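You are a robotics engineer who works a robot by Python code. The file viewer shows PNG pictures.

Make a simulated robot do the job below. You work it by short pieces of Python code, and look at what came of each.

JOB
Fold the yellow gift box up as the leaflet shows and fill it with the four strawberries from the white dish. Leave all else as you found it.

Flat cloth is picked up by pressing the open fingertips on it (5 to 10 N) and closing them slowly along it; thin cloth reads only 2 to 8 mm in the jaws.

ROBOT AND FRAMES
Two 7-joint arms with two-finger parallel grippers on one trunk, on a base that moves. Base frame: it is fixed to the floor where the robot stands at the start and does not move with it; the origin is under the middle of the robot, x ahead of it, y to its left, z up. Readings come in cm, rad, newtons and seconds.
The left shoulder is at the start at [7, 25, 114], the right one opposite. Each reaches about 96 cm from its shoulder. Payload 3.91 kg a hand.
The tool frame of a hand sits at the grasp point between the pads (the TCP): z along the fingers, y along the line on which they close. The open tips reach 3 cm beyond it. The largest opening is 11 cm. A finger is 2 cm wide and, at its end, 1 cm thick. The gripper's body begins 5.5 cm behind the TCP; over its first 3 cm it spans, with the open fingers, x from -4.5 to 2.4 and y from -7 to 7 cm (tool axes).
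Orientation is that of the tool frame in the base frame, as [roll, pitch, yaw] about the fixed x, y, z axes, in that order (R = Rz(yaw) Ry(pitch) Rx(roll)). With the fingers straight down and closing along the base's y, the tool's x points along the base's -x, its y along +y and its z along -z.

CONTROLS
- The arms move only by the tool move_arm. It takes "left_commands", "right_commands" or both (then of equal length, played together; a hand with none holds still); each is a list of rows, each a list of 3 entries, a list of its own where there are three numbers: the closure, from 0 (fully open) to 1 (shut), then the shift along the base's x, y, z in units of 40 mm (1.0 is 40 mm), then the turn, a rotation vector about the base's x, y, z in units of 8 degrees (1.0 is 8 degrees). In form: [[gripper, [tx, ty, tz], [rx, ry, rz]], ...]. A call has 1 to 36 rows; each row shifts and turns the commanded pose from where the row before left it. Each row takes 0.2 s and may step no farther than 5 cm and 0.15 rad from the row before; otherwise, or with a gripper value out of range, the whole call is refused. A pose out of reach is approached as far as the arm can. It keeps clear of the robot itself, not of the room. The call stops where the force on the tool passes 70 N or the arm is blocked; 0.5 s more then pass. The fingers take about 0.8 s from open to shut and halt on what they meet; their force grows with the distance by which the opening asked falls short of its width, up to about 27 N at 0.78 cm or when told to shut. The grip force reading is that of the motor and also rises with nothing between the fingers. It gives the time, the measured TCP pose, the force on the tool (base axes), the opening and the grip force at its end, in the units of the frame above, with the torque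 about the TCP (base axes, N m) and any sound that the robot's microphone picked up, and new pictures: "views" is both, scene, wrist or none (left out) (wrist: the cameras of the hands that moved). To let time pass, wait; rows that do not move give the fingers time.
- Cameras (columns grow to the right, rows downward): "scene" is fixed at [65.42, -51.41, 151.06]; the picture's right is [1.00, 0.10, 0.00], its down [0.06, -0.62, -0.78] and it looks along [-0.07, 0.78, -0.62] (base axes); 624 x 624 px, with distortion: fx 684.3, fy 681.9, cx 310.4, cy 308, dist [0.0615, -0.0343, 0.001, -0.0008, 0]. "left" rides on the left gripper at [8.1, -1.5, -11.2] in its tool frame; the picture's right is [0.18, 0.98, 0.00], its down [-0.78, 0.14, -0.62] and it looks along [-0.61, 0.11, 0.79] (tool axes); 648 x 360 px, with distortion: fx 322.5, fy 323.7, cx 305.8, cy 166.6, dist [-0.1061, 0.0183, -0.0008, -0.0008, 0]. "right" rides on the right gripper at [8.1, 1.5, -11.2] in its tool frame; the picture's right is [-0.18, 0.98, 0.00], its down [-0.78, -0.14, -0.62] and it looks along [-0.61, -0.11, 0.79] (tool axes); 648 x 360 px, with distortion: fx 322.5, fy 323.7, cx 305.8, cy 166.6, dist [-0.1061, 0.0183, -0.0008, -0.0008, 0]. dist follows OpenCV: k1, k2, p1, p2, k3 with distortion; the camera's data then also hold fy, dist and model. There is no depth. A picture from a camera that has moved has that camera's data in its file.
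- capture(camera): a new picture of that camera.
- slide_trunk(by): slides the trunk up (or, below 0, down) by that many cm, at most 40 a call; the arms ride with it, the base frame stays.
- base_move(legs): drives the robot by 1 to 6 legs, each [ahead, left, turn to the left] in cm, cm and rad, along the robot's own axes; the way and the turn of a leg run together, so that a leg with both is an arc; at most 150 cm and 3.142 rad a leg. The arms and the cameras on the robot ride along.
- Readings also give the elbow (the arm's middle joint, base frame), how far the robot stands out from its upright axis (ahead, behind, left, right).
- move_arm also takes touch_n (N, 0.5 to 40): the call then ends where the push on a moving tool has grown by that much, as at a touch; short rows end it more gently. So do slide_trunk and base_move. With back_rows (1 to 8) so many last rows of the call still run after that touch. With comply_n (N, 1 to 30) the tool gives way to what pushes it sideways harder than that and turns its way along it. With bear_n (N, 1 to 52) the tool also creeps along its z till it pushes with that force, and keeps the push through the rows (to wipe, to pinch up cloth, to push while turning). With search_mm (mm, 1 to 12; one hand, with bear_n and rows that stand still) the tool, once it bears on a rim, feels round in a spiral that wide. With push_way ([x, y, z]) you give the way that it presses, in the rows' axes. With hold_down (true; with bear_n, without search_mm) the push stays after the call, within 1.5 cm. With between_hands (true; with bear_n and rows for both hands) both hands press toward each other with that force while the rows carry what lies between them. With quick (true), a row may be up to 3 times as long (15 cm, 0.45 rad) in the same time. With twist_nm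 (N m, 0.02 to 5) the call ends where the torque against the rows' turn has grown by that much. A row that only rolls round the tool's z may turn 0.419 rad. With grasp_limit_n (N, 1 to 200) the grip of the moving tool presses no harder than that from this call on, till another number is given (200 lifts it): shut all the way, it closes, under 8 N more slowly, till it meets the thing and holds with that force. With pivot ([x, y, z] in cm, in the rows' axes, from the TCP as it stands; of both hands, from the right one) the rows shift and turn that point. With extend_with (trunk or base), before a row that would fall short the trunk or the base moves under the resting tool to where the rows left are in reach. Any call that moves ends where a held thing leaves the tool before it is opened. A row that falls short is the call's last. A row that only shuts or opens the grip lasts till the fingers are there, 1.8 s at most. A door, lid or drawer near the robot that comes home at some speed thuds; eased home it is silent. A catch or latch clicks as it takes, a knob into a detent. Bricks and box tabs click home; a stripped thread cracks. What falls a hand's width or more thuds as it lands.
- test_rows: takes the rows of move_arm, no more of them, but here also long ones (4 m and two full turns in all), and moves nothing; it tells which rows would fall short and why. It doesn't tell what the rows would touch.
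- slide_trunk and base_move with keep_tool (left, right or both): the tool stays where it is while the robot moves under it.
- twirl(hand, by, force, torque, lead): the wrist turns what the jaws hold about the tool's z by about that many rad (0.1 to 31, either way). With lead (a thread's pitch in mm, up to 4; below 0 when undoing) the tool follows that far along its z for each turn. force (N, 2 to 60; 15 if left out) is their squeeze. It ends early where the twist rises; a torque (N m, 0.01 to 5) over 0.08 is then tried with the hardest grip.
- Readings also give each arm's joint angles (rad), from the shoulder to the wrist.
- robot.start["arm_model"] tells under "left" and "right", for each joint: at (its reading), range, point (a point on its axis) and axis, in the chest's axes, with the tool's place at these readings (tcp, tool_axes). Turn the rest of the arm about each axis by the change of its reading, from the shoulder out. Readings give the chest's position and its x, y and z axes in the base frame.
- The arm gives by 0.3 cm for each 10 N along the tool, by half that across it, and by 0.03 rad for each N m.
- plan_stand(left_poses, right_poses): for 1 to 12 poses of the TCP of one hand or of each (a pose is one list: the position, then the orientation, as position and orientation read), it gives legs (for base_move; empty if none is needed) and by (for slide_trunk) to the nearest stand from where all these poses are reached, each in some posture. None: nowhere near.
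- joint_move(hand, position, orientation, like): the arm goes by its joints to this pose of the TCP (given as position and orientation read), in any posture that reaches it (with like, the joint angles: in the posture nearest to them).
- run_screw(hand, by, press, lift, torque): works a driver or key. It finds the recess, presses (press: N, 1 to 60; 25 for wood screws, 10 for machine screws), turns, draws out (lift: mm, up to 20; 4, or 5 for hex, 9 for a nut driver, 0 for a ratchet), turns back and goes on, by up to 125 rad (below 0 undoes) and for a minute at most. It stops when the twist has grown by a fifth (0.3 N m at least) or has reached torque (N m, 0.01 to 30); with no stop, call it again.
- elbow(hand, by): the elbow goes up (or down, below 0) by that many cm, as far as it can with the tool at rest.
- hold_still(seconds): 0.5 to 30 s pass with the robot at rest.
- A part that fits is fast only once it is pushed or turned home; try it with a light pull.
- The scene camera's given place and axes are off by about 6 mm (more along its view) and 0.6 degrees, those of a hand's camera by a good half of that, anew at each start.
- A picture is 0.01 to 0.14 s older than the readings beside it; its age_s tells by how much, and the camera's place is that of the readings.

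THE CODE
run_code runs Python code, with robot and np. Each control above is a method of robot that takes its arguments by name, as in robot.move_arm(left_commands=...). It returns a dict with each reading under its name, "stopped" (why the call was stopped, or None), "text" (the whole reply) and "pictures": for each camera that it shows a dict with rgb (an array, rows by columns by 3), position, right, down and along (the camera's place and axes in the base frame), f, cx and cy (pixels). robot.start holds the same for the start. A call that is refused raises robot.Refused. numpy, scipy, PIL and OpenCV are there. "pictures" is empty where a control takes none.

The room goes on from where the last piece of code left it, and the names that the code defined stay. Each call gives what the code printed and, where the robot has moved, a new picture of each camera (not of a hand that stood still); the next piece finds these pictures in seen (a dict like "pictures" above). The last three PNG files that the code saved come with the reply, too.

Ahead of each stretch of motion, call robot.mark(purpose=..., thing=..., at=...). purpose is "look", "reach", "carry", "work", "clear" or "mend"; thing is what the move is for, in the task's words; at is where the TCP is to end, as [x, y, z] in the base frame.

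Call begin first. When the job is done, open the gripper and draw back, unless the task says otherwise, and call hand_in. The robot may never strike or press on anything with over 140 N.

Request:
begin()

```text
The code runs in /workdir/runs/start0.
time: 0.0
left_position: [62.12, 31.62, 104.44]
left_orientation: [-3.142, 0.0, -3.139]
left_contact_force: [-0.3, -0.3, -0.9]
left_wrist_torque: [0.01, 0.01, -0.01]
left_finger_gap: 11.01
left_grasp_force: 0.1
left_joint angles: [1.347, 0.812, -0.986, 1.625, 1.424, -1.993, 0.738]
left_elbow: [35.4, 52.73, 108.95]
right_position: [40.47, -12.55, 108.36]
right_orientation: [-3.141, -0.003, -3.141]
right_contact_force: [0.1, -0.1, 1.4]
right_wrist_torque: [0.01, 0.01, 0.0]
right_finger_gap: 11.0
right_grasp_force: 0.1
right_joint angles: [1.48, 0.597, -1.038, 2.222, -1.332, 1.995, -1.485]
right_elbow: [40.92, -46.14, 111.95]
trunk travel left (down, up): [-57.5, 36.5]
robot x, y, heading: [-0.21, -0.04, 0.0]
stands out: [67.9, 29.0, 61.5, 54.2]
chest position: [0.45, 0.01, 113.96]
chest axes: [[1.0, 0.0, -0.004], [0.0, 1.0, -0.0005], [0.004, 0.0005, 1.0]]
at 0 s; pictures: scene, right, left
```

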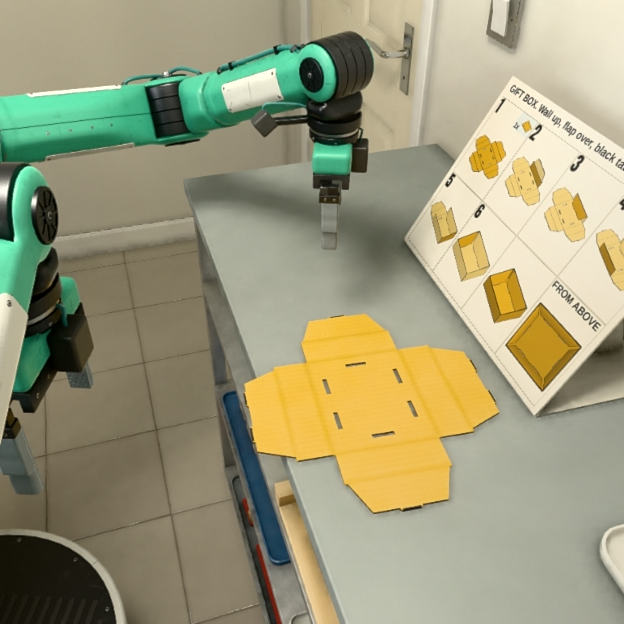

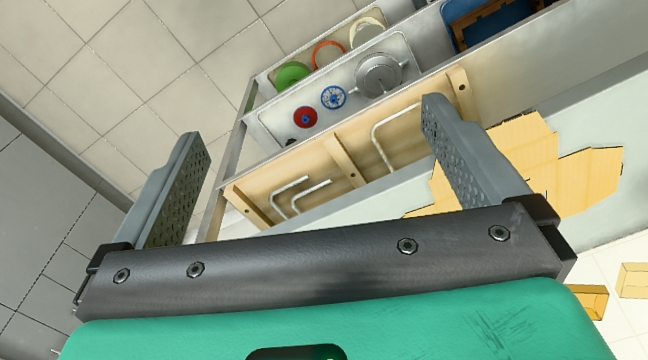

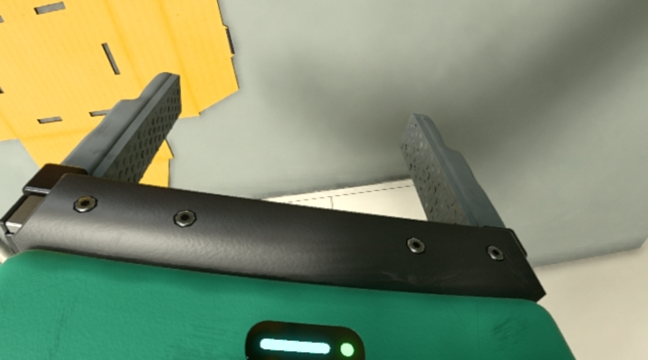

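```python
from PIL import Image
import cv2, json
st=robot.start
print({k:v for k,v in st.items() if k not in('pictures','text')})
for k,p in st['pictures'].items():
    print(k,{a:b for a,b in p.items() if a!='rgb'})
def crop(img,box,s,name):
    im=Image.fromarray(img).crop(box); im=im.resize((int(im.width*s),int(im.height*s)),Image.LANCZOS); im.save(name)
S0=st['pictures']['scene']
crop(S0['rgb'],(395,65,624,425),4,'leaf.png')
crop(S0['rgb'],(225,295,515,525),4.5,'blank.png')
```

```text
{'stopped': None, 'time': 0.0, 'left_position': [62.12, 31.62, 104.44], 'left_orientation': [-3.142, 0.0, -3.139], 'left_contact_force': [-0.3, -0.3, -0.9], 'left_wrist_torque': [0.01, 0.01, -0.01], 'left_finger_gap': 11.01, 'left_grasp_force': 0.1, 'left_joint angles': [1.347, 0.812, -0.986, 1.625, 1.424, -1.993, 0.738], 'left_elbow': [35.4, 52.73, 108.95], 'right_position': [40.47, -12.55, 108.36], 'right_orientation': [-3.141, -0.003, -3.141], 'right_contact_force': [0.1, -0.1, 1.4], 'right_wrist_torque': [0.01, 0.01, 0.0], 'right_finger_gap': 11.0, 'right_grasp_force': 0.1, 'right_joint angles': [1.48, 0.597, -1.038, 2.222, -1.332, 1.995, -1.485], 'right_elbow': [40.92, -46.14, 111.95], 'trunk travel left (down, up)': [-57.5, 36.5], 'robot x, y, heading': [-0.21, -0.04, 0.0], 'stands out': [67.9, 29.0, 61.5, 54.2], 'chest position': [0.45, 0.01, 113.96], 'chest axes': [[1.0, 0.0, -0.004], [0.0, 1.0, -0.0005], [0.004, 0.0005, 1.0]], 'arm_model': {'left': {'at': [1.34705, 0.81105, -0.98594, 1.6249, 1.42454, -1.99317, 0.7374], 'range': [[-1.15192, 2.96706], [-0.40143, 2.56563], [-2.56563, 2.56563], [0.03491, 2.51327], [-2.86234, 2.86234], [-2.00713, 2.00713], [-3.00197, 3.00197]], 'point': [[6.55, 17.38, 0.07], [6.55, 24.94, 0.07], [14.61, 33.64, -1.72], [34.85, 52.79, -5.1], [44.24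, 46.92, -0.46], [61.17, 31.5, 9.96], [61.21, 31.51, 4.46]], 'axis': [[0.0, -1.0, -0.0005], [0.218, -0.0005, 0.9759], [-0.6722, -0.7251, 0.1498], [0.2088, -0.3797, -0.9012], [-0.6729, 0.6129, -0.4142], [-0.6716, -0.7409, -0.0052], [-0.0069, -0.0007, 1.0]], 'slides': [False, False, False, False, False, False, False], 'tcp': [61.3, 31.52, -9.03], 'tool_axes': [[-1.0, -0.001, -0.0069], [-0.0011, 1.0, 0.0007], [0.0069, 0.0007, -1.0]]}, 'right': {'at': [1.47952, 0.59708, -1.03917, 2.22233, -1.33081, 1.99561, -1.48545], 'range': [[-1.15192, 2.96706], [-0.40143, 2.56563], [-2.56563, 2.56563], [0.03491, 2.51327], [-2.86234, 2.86234], [-2.00713, 2.00713], [-3.00197, 3.00197]], 'point': [[6.55, -17.5, 0.05], [6.55, -25.06, 0.05], [16.43, -31.81, -0.82], [40.55, -46.12, -1.92], [41.55, -35.41, 3.4], [39.52, -12.57, 13.77], [39.56, -12.57, 8.27]], 'axis': [[0.0, -1.0, -0.0005], [-0.0872, 0.0005, -0.9962], [0.8238, -0.5622, -0.0724], [-0.2088, -0.4197, 0.8834], [-0.0806, 0.9076, 0.4121], [-0.9963, -0.0853, -0.007], [0.007, 0.0006, -1.0]], 'slides': [False, False, False, False, False, False, False], 'tcp': [39.65, -12.56, -5.23], 'tool_axes': [[-1.0, -0.0001, -0.007], [-0.0001, 1.0, 0.0006], [0.007, 0.0006, -1.0]]}}}
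scene {'position': array([ 65.42, -51.41, 151.06]), 'right': array([0.9954, 0.0957, 0.    ]), 'down': array([ 0.0598, -0.6216, -0.781 ]), 'along': array([-0.0748,  0.7775, -0.6245]), 'f': 684.3, 'cx': 310.4, 'cy': 308.0, 'fy': 681.9, 'dist': array([ 0.0615, -0.0343,  0.001 , -0.0008,  0.    ]), 'model': 'radial', 'age_s': 0.039}
right {'position': array([ 32.39, -10.87, 119.47]), 'right': array([ 1.781e-01,  9.840e-01, -5.000e-04]), 'down': array([ 0.7768, -0.1403,  0.614 ]), 'along': array([ 0.6041, -0.1098, -0.7894]), 'f': 322.5, 'cx': 305.8, 'cy': 166.6, 'fy': 323.7, 'dist': array([-0.1061,  0.0183, -0.0008, -0.0008,  0.    ]), 'model': 'radial', 'age_s': 0.042}
left {'position': array([ 54.03,  30.15, 115.72]), 'right': array([-1.794e-01,  9.838e-01, -8.000e-04]), 'down': array([0.7767, 0.1422, 0.6136]), 'along': array([ 0.6037,  0.1094, -0.7896]), 'f': 322.5, 'cx': 305.8, 'cy': 166.6, 'fy': 323.7, 'dist': array([-0.1061,  0.0183, -0.0008, -0.0008,  0.    ]), 'model': 'radial', 'age_s': 0.04}
at 0 s; pictures: leaf.png, blank.png
```

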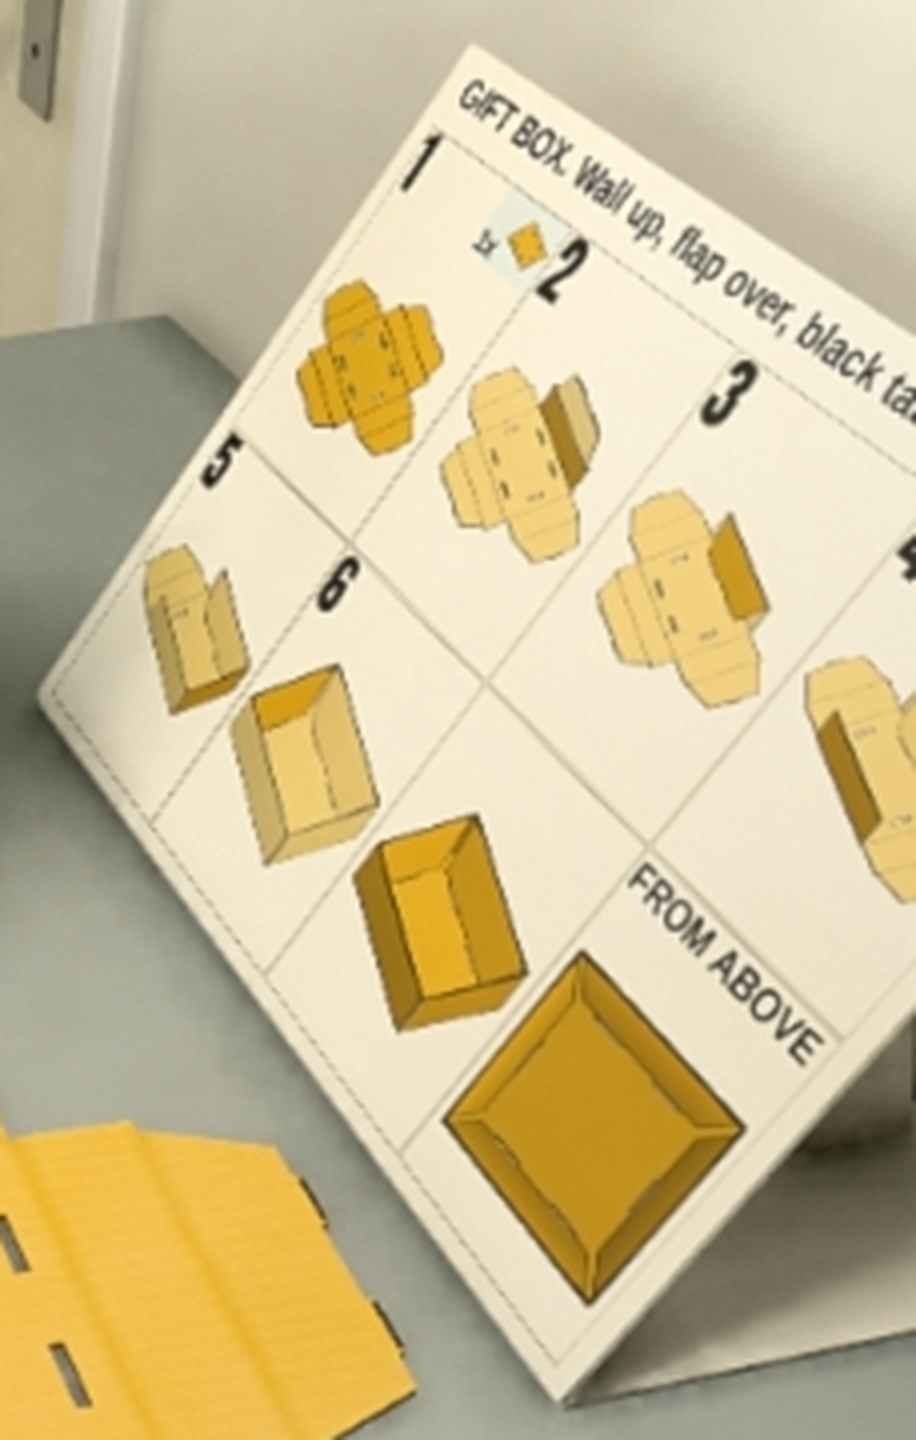

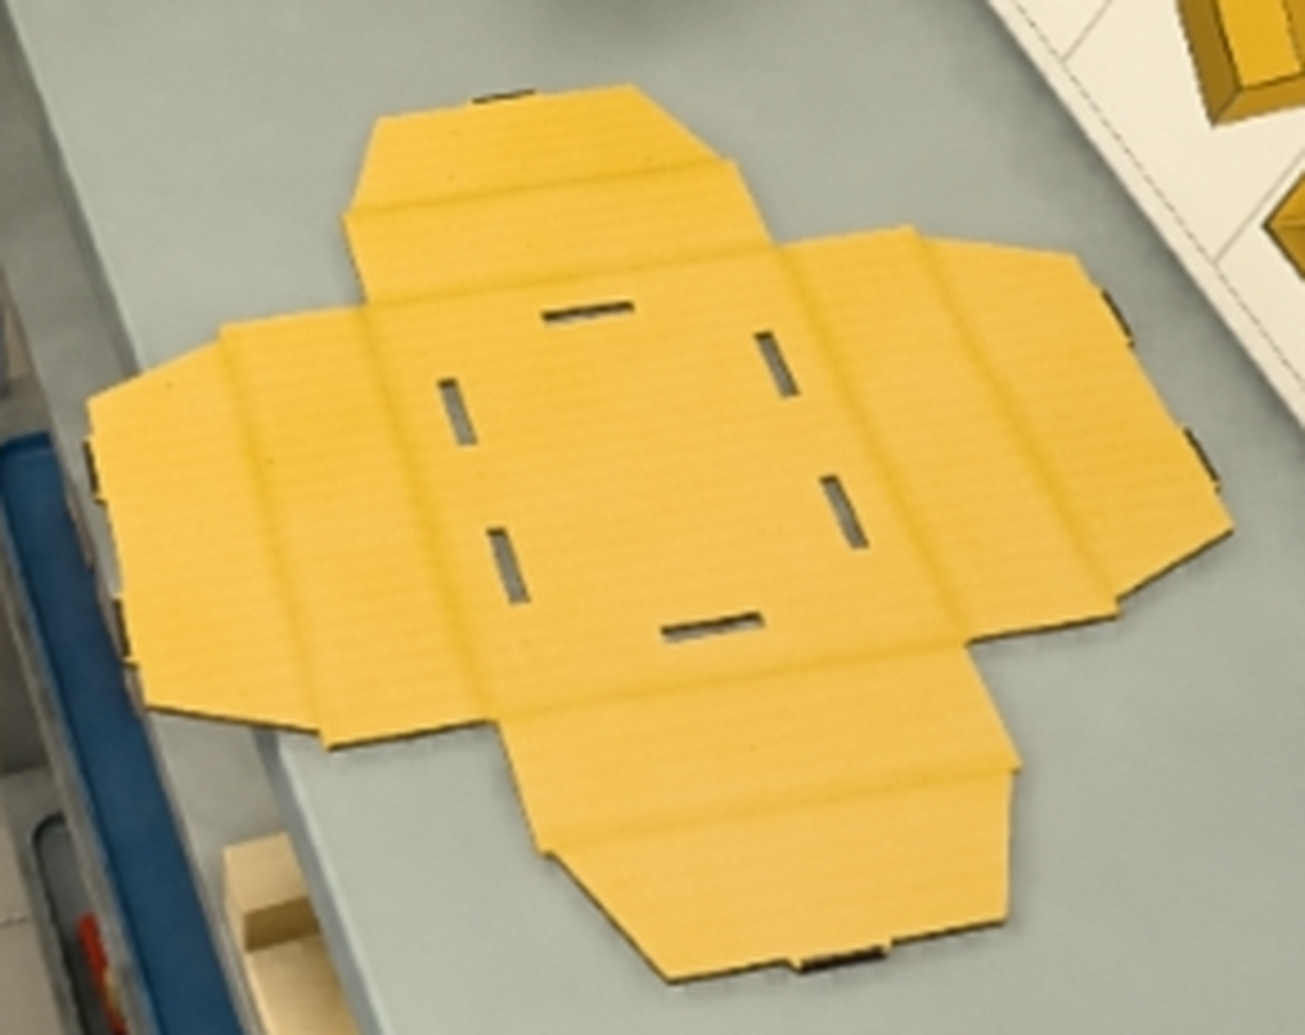

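```python
L0=st['pictures']['left'];R0=st['pictures']['right']
crop(L0['rgb'],(0,0,260,200),5,'l.png')
crop(R0['rgb'],(390,90,648,340),5,'r.png')
def K(p): return np.array([[p['f'],0,p['cx']],[0,p.get('fy',p['f']),p['cy']],[0,0,1.]])
def ray(p,uv):
    n=cv2.undistortPointsIter(np.array([[uv]],float),K(p),np.array(p['dist'],float),None,None,(cv2.TERM_CRITERIA_COUNT|cv2.TERM_CRITERIA_EPS,50,1e-9))[0,0] if hasattr(cv2,'undistortPointsIter') else cv2.undistortPoints(np.array([[uv]],float),K(p),np.array(p['dist'],float))[0,0]
    d=n[0]*np.array(p['right'])+n[1]*np.array(p['down'])+np.array(p['along'])
    return np.array(p['position'],float),d/np.linalg.norm(d)
def onz(p,uv,z):
    o,d=ray(p,uv); return o+d*(z-o[2])/d[2]
def proj(p,X):
    X=np.atleast_2d(np.array(X,float))-np.array(p['position'])
    M=np.array([p['right'],p['down'],p['along']]);c=X@M.T
    uv,_=cv2.projectPoints(c,np.zeros(3),np.zeros(3),K(p),np.array(p['dist'],float));return uv[:,0,:]
def tri(obs):
    A=np.zeros((3,3));b=np.zeros(3)
    rs=[ray(p,uv) for p,uv in obs]
    for o,d in rs:
        M=np.eye(3)-np.outer(d,d);A+=M;b+=M@o
    X=np.linalg.solve(A,b)
    return X,[np.linalg.norm(np.cross(X-o,d)) for o,d in rs]
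```

```text
at 0 s; pictures: l.png, r.png
```

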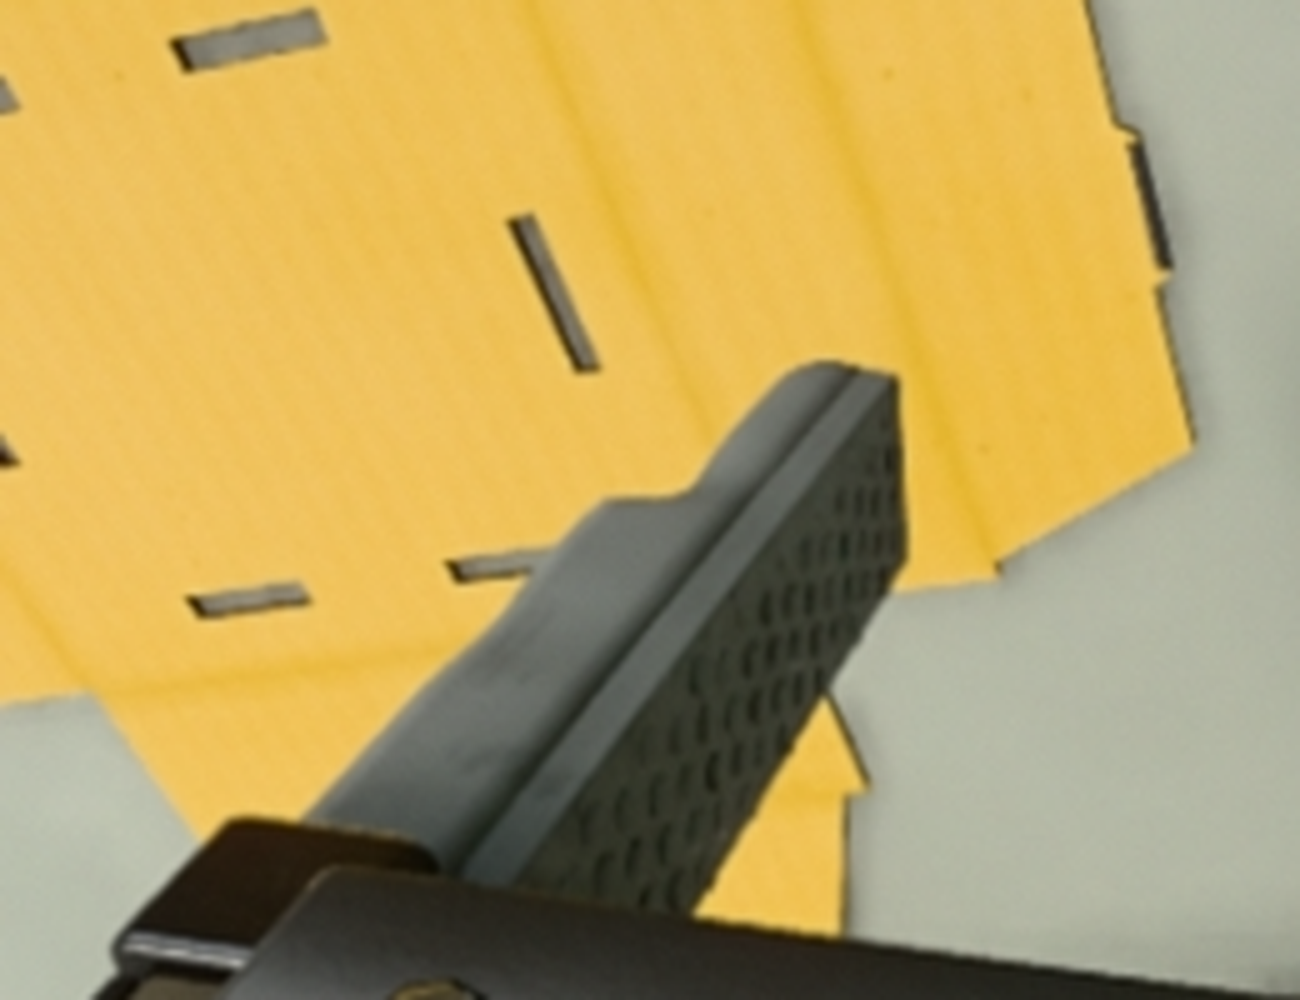

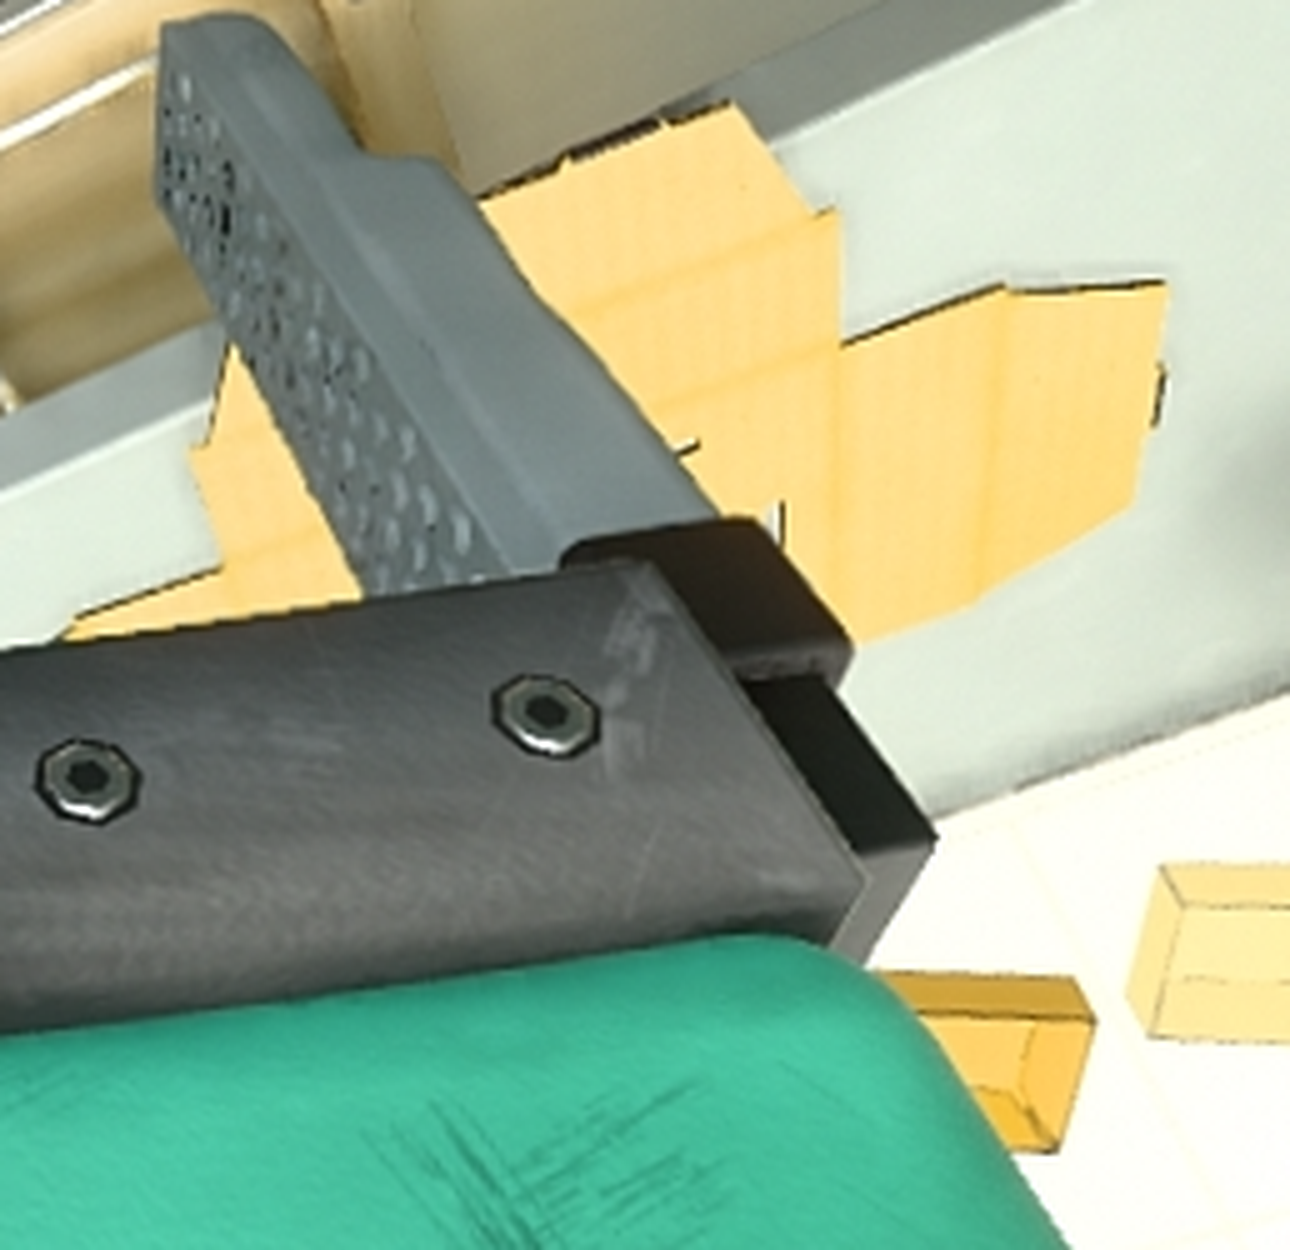

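```python
np.set_printoptions(precision=2,suppress=True,linewidth=160)
s=lambda x,y:(225+x/4.5-.5,295+y/4.5-.5)
l=lambda x,y:(x/5-.5,y/5-.5)
r=lambda x,y:(390+x/5-.5,90+y/5-.5)
print(tri([(S0,s(632,85)),(L0,l(1192,445)),(R0,r(1135,508))]))
print(tri([(S0,s(735,160)),(L0,l(1000,580)),(R0,r(978,602))]))
print(tri([(S0,s(588,312)),(L0,l(553,293))]))
print(tri([(S0,s(457,412)),(L0,l(250,40))]))
print(tri([(S0,s(845,512)),(L0,l(250,600))]))
print(tri([(S0,s(965,641)),(L0,l(95,694))]))
print(tri([(S0,s(912,226)),(L0,l(868,790))]))
print(tri([(S0,s(379,118)),(R0,r(1167,287))]))
print(tri([(S0,s(87,401)),(R0,r(732,104))]))
print(tri([(S0,s(367,304)),(R0,r(842,348))]))
print(tri([(S0,s(498,718)),(R0,r(222,572))]))
print(tri([(S0,s(328,746)),(R0,r(188,450))]))
```

```text
(array([66.42, 26.09, 89.49]), [np.float64(0.9747291009675436), np.float64(0.39378122121518006), np.float64(0.682112277205659)])
(array([69.7 , 22.74, 89.37]), [np.float64(0.9129462347605412), np.float64(0.39640444332428865), np.float64(0.5875711714097911)])
(array([65.4 , 14.96, 88.95]), [np.float64(0.4493459157176847), np.float64(0.44934591571767835)])
(array([61.84, 10.39, 88.94]), [np.float64(0.36534589783950777), np.float64(0.3653458978395038)])
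(array([72.67,  7.58, 89.12]), [np.float64(0.424120515716072), np.float64(0.42412051571606596)])
(array([75.63,  3.28, 89.17]), [np.float64(0.400313312739466), np.float64(0.4003133127394602)])
(array([75.05, 19.92, 89.02]), [np.float64(0.5904226331766602), np.float64(0.5904226331766624)])
(array([58.13, 22.42, 90.33]), [np.float64(0.6847704292668758), np.float64(0.6847704292668747)])
(array([51.31,  9.75, 90.02]), [np.float64(0.8131006890809968), np.float64(0.8131006890810116)])
(array([58.66, 14.38, 90.05]), [np.float64(0.7674841366263183), np.float64(0.767484136626318)])
(array([63.59, -0.25, 89.69]), [np.float64(0.7080633467132169), np.float64(0.7080633467132009)])
(array([59.42, -1.31, 89.42]), [np.float64(0.7295586835220201), np.float64(0.7295586835220044)])
at 0 s; pictures: none, as the robot has not moved
```

```python
def ortho(p,z,xr,yr,res=25):
    # picture: up=+x, left=+y
    xs=np.arange(xr[1],xr[0],-1/res);ys=np.arange(yr[1],yr[0],-1/res)
    X,Y=np.meshgrid(xs,ys,indexing='ij')
    P=np.stack([X.ravel(),Y.ravel(),np.full(X.size,z)],1)
    uv=proj(p,P).reshape(*X.shape,2).astype(np.float32)
    im=cv2.remap(np.ascontiguousarray(p['rgb']),uv[...,0],uv[...,1],cv2.INTER_CUBIC)
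    for x in range(int(np.ceil(xr[0]/5))*5,int(xr[1]),5):
        v=int((xr[1]-x)*res);cv2.line(im,(0,v),(im.shape[1],v),(0,0,255),1);cv2.putText(im,str(x),(2,v-2),0,.5,(0,0,255))
    for y in range(int(np.ceil(yr[0]/5))*5,int(yr[1]),5):
        u=int((yr[1]-y)*res);cv2.line(im,(u,0),(u,im.shape[0]),(0,0,255),1);cv2.putText(im,str(y),(u+2,14),0,.5,(0,0,255))
    return im
Image.fromarray(ortho(S0,89.3,(35,105),(-35,75),11)).save('o1.png')
Image.fromarray(ortho(S0,89.3,(48,88),(-12,30),28)).save('o2.png')
lf=lambda x,y:(395+x/4-.5,65+y/4-.5)
src=np.float32([lf(438,133),lf(52,692),lf(556,1363),lf(843,1040)])
# grid: top-left, bottom-left, bottom-right, mid-right
dst=np.float32([(30,130),(30,830),(1230,830),(1230,480)])
Hm=cv2.getPerspectiveTransform(src,dst)
Image.fromarray(cv2.warpPerspective(np.ascontiguousarray(S0['rgb']),Hm,(1260,860),flags=cv2.INTER_LANCZOS4)).save('o3.png')
```

```text
at 0 s; pictures: o1.png, o2.png, o3.png
```

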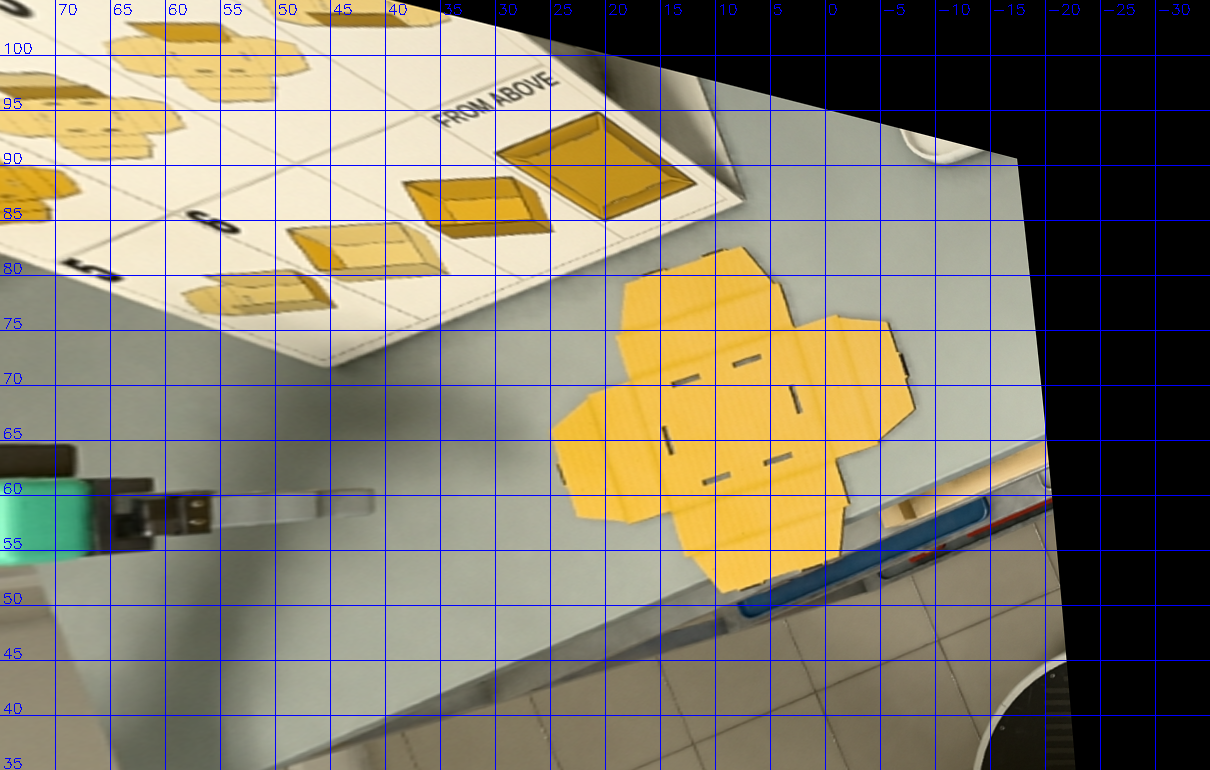

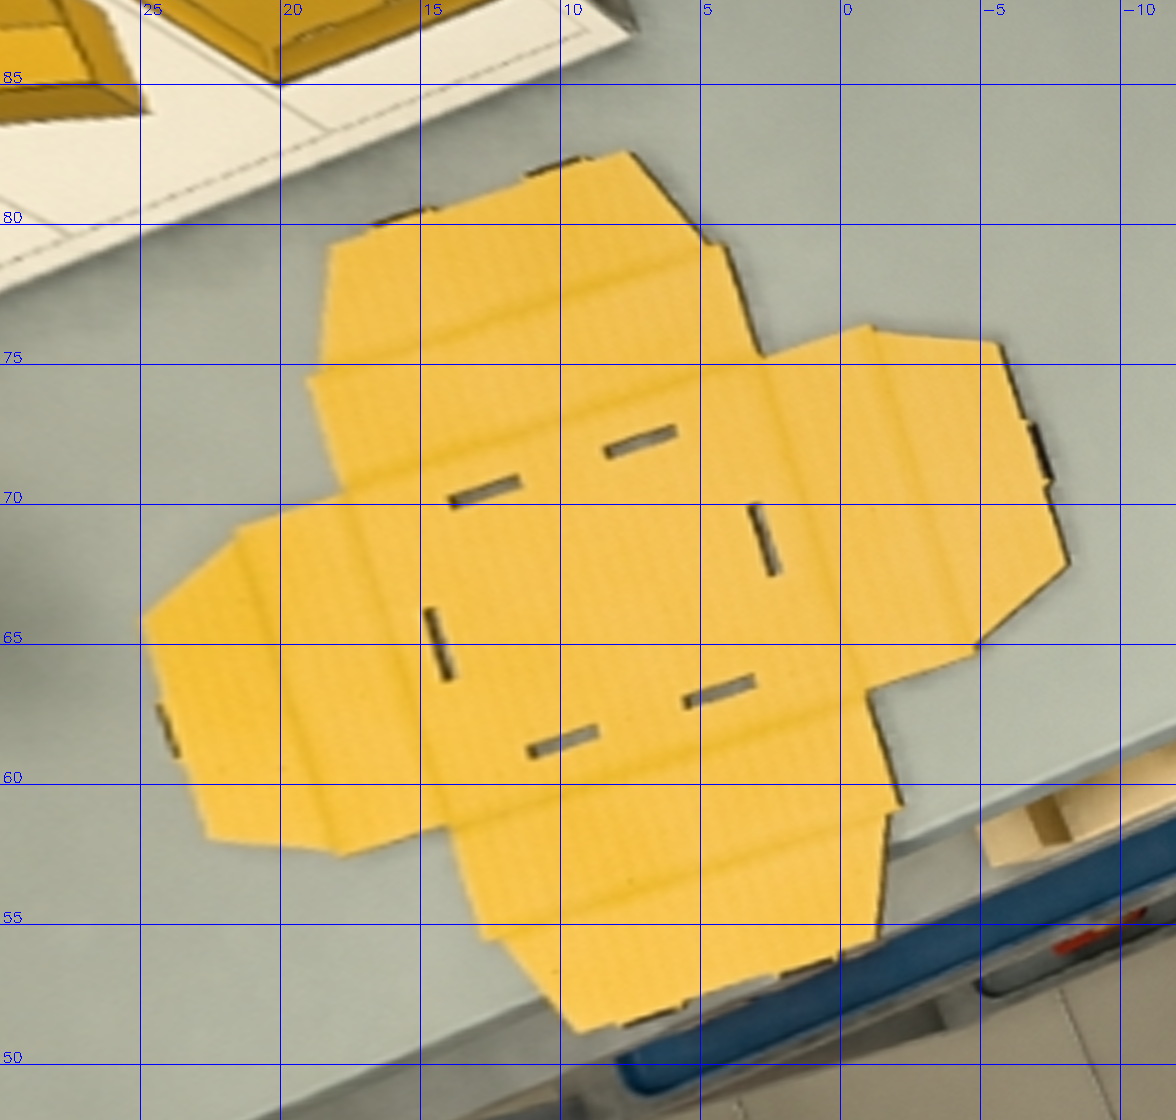

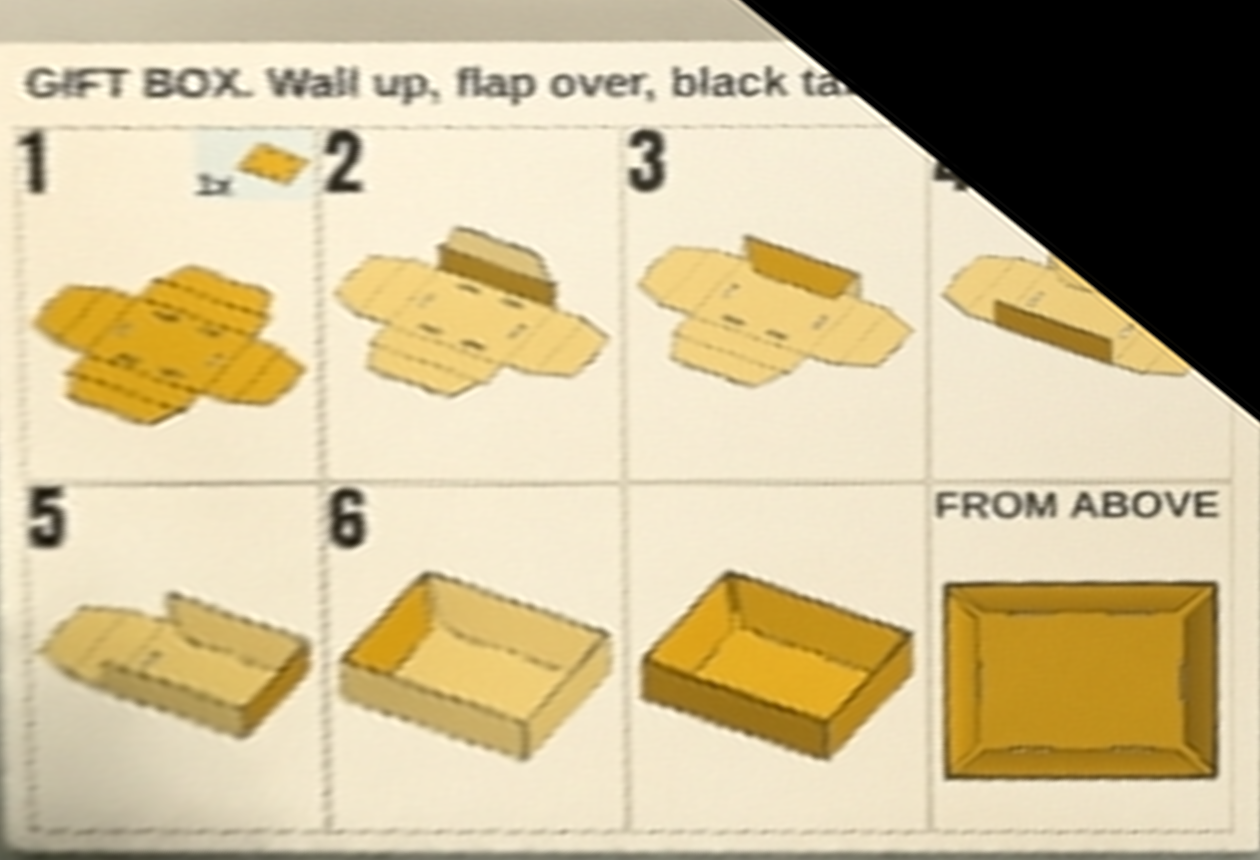

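```python
def cap(cam,n=4):
    ps=[robot.capture(camera=cam)['pictures'][cam] for _ in range(n)]
    p=dict(ps[-1]);p['rgb']=np.clip(np.mean([q['rgb'].astype(float) for q in ps],0)+.5,0,255).astype(np.uint8);return p
S0=cap('scene',6);L0=cap('left',6);R0=cap('right',6)
crop(S0['rgb'],(325,425,465,525),10,'a.png')
crop(S0['rgb'],(390,335,510,445),10,'b.png')
crop(S0['rgb'],(240,20,400,260),5,'c.png')
```

```text
at 0 s; pictures: a.png, b.png, c.png
```

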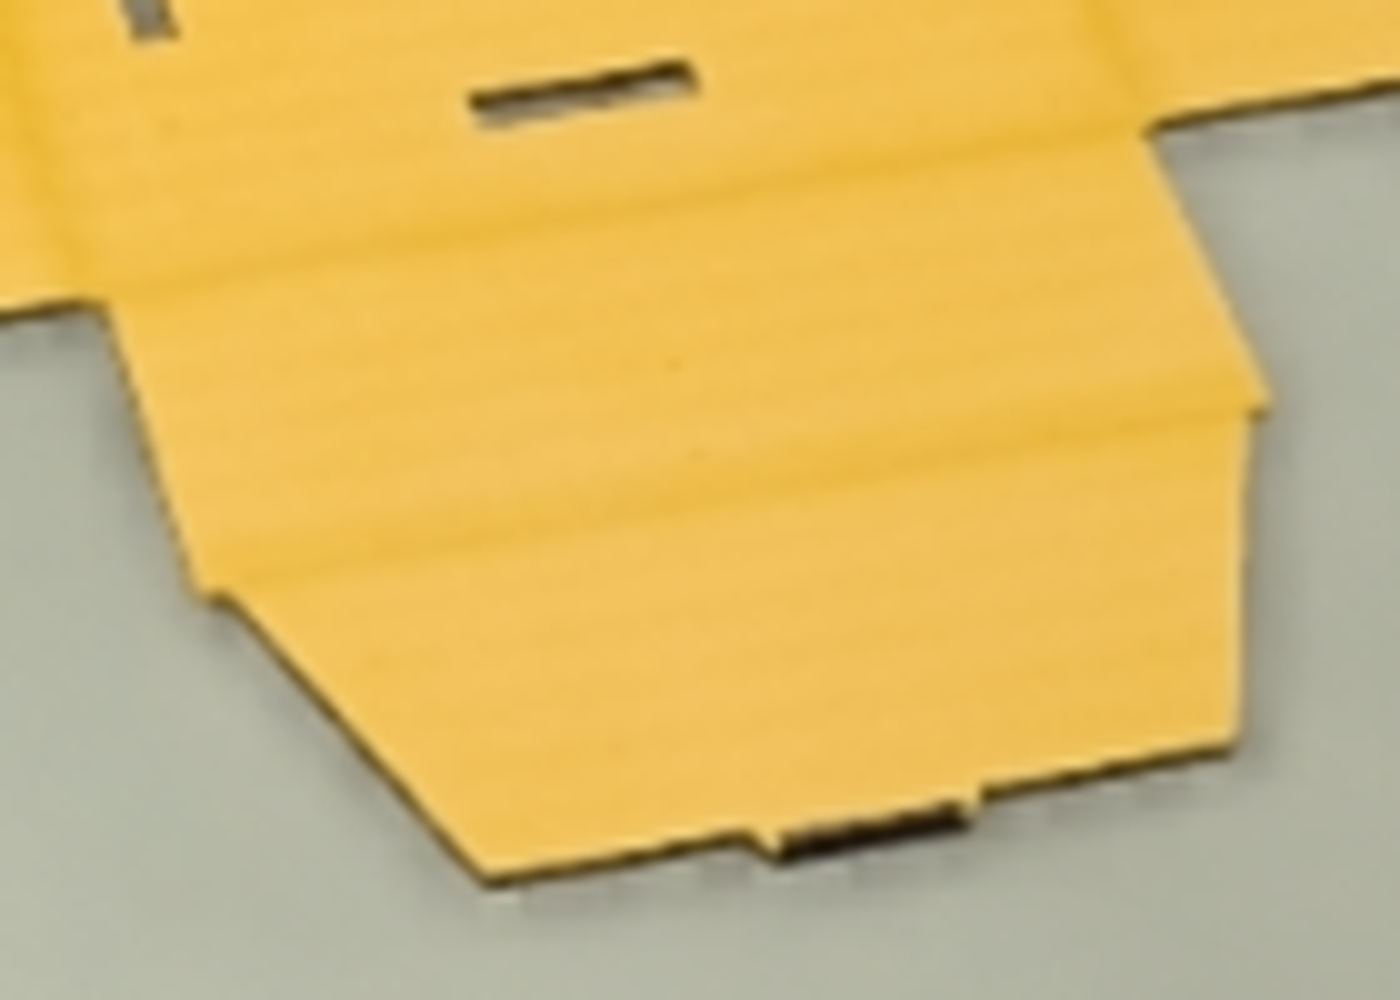

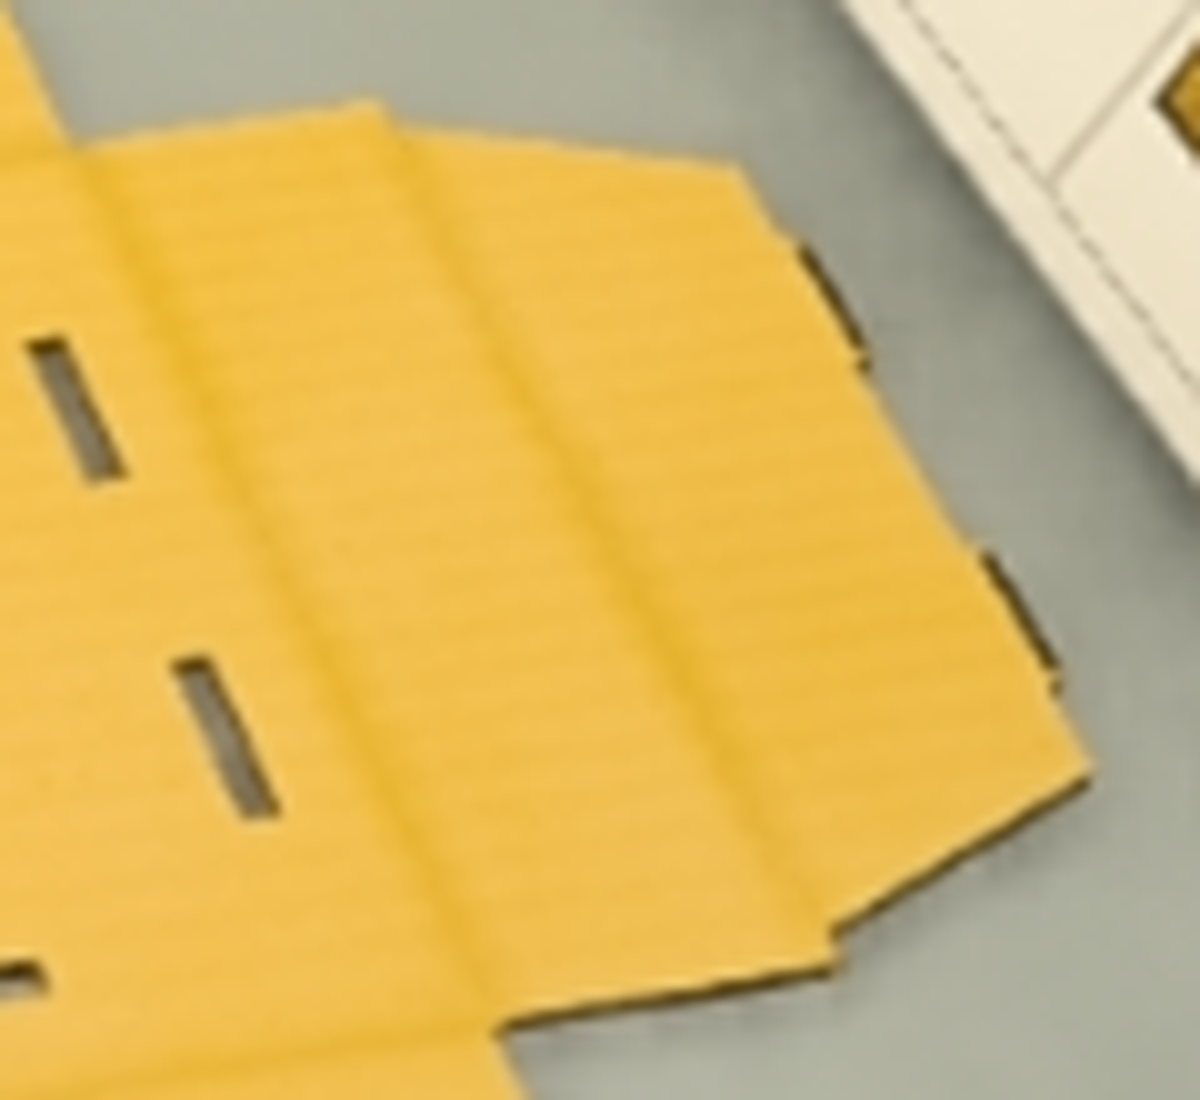

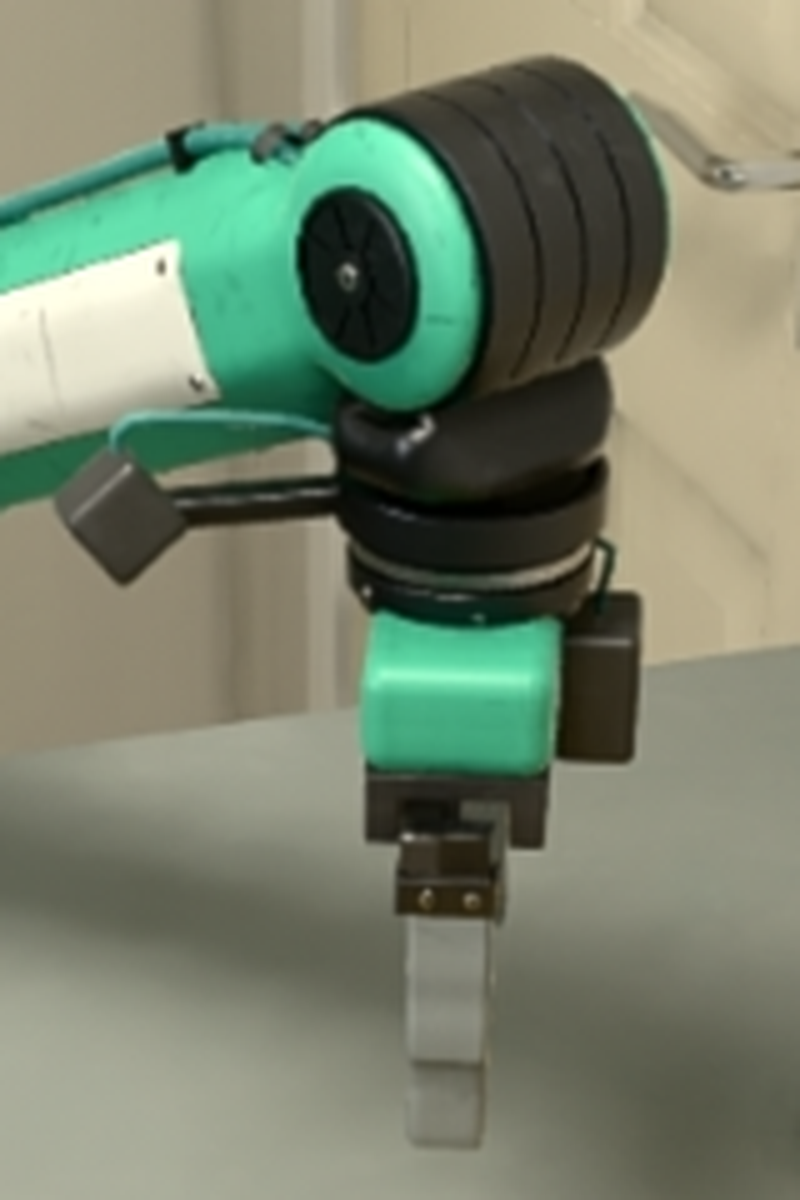

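```python
from scipy.optimize import least_squares
from scipy.spatial.transform import Rotation as Rot
def adj(p,d):
    q=dict(p);Rm=Rot.from_rotvec(d[3:6]).as_matrix()
    q['position']=np.array(p['position'])+d[:3]
    for k in('right','down','along'): q[k]=Rm@np.array(p[k])
    return q
ANG={'far':0,'left':90,'near':180,'right':270}
def armpt(B,arm,lat,seg,dist,t1=0,t2=0):
    # lat: along hinge (ccw positive), seg 0 base (dist<0 inward), 1 wall, 2 flap
    a=np.radians(B['yaw']+ANG[arm]);n=np.array([np.cos(a),np.sin(a),0]);t=np.array([-n[1],n[0],0]);z=np.array([0,0,1.])
    h=B['b'] if arm in('far','near') else B['a']
    P=np.array([B['x'],B['y'],B['z']])+n*h+t*lat
    t1=np.radians(t1);t2=np.radians(t2)
    if seg==0: return P+n*dist
    d1=n*np.cos(t1)+z*np.sin(t1)
    if seg==1: return P+d1*dist
    return P+d1*B['H']+dist*(n*np.cos(t1+t2)+z*np.sin(t1+t2))
def feat(B,name,A=None):
    arm,kind,sg=name
    t1,t2=(A or {}).get(arm,(B.get('t1',0),B.get('t2',0)))
    w=B['a'] if arm in('far','near') else B['b']
    if kind=='b': return armpt(B,arm,sg*w,0,0)
    if kind=='w': return armpt(B,arm,sg*w,1,B['H'],t1,t2)
    if kind=='f': return armpt(B,arm,sg*(w-B['tp']),2,B['F'],t1,t2)
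    if kind=='s': return armpt(B,arm,sg*B['sl'],0,-B['d'])
A_=lambda x,y:(325+x/10-.5,425+y/10-.5);B_=lambda x,y:(390+x/10-.5,335+y/10-.5)
obsS={('right','b',-1):A_(104,297),('right','w',-1):A_(202,592),('right','f',-1):A_(487,875),('right','f',1):A_(1237,741),('right','w',1):A_(1270,404),('right','b',1):A_(1143,124),
('far','w',-1):B_(845,962),('far','f',-1):B_(1093,769),('far','f',1):B_(738,167),('far','w',1):B_(378,100),('far','b',1):B_(76,146),
('left','w',-1):s(735,160),('left','f',-1):s(632,85),('left','f',1):s(379,118),('left','w',1):s(341,215),('left','b',1):s(367,304),
('near','w',-1):s(218,326),('near','f',-1):s(87,401),('near','f',1):s(147,704),('near','w',1):s(328,745),
('left','s',0):s(588,312),('right','s',0):A_(585,95),('far','s',1):B_(77,411),('far','s',-1):B_(226,738),('near','s',-1):s(457,412),('near','s',1):s(508,566)}
obsL={('left','f',-1):l(1190,445),('left','w',-1):l(1000,580),('left','s',0):l(553,293),('near','s',-1):l(250,40),('far','s',-1):l(250,600),('far','b',-1):l(95,694),('far','w',1):l(866,790)}
obsR={('left','f',-1):r(1135,508),('left','w',-1):r(978,602),('left','f',1):r(1167,287),('left','w',1):r(1004,289),('near','f',-1):r(732,105),('near','w',-1):r(838,211),('left','b',1):r(842,349),('near','b',1):r(222,572),('near','w',1):r(188,450)}
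keys=['x','y','z','yaw','a','b','H','F','tp','sl','d','t1','t2']
x0=np.array([66.8,8.4,89.3,17.7,7.75,6.2,4.2,4.4,2.1,3,1.6,0,0]+[0]*18,float)
def res(x):
    B=dict(zip(keys,x));d=x[len(keys):].reshape(3,6);out=[]
    for p,o,dd,sp,sr in((S0,obsS,d[0],.5,.008),(L0,obsL,d[1],.25,.005),(R0,obsR,d[2],.25,.005)):
        q=adj(p,dd)
        out+=list(((proj(q,[feat(B,k) for k in o])-np.array(list(o.values())))/.4).ravel())
        out+=list(dd[:3]/sp)+list(dd[3:]/sr)
    q=adj(S0,d[0])
    out+=list((proj(q,[62.12,31.62-6.3,101.44])[0]-np.array([240+445/5-.5,20+1147/5-.5]))/1.5)
    return np.array(out)
sol=least_squares(res,x0);cov=np.linalg.inv(sol.jac.T@sol.jac)
for k,v,e in zip(keys,sol.x,np.sqrt(np.diag(cov))):print(k,round(v,2),round(e,2))
print(sol.x[len(keys):].reshape(3,6)*[1,1,1,57.3,57.3,57.3],np.sqrt(np.mean(sol.fun**2)),sol.fun[-2:])
B=dict(zip(keys,sol.x));dS=sol.x[len(keys):][:6]
```

```text
x 67.88 0.16
y 9.74 0.18
z 89.83 0.22
yaw 16.86 0.17
a 7.86 0.04
b 6.3 0.04
H 4.31 0.03
F 4.18 0.03
tp 2.19 0.02
sl 2.97 0.03
d 1.61 0.02
t1 -0.75 0.36
t2 1.58 0.61
[[ 0.31  0.19 -0.03  0.76  0.1  -0.75]
 [ 0.47  0.16 -0.09 -0.06 -0.24  0.  ]
 [ 0.02 -0.18  0.1   0.   -0.05  0.09]] 1.1147068224777292 [1.82 0.01]
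at 0 s; pictures: none, as the robot has not moved
```

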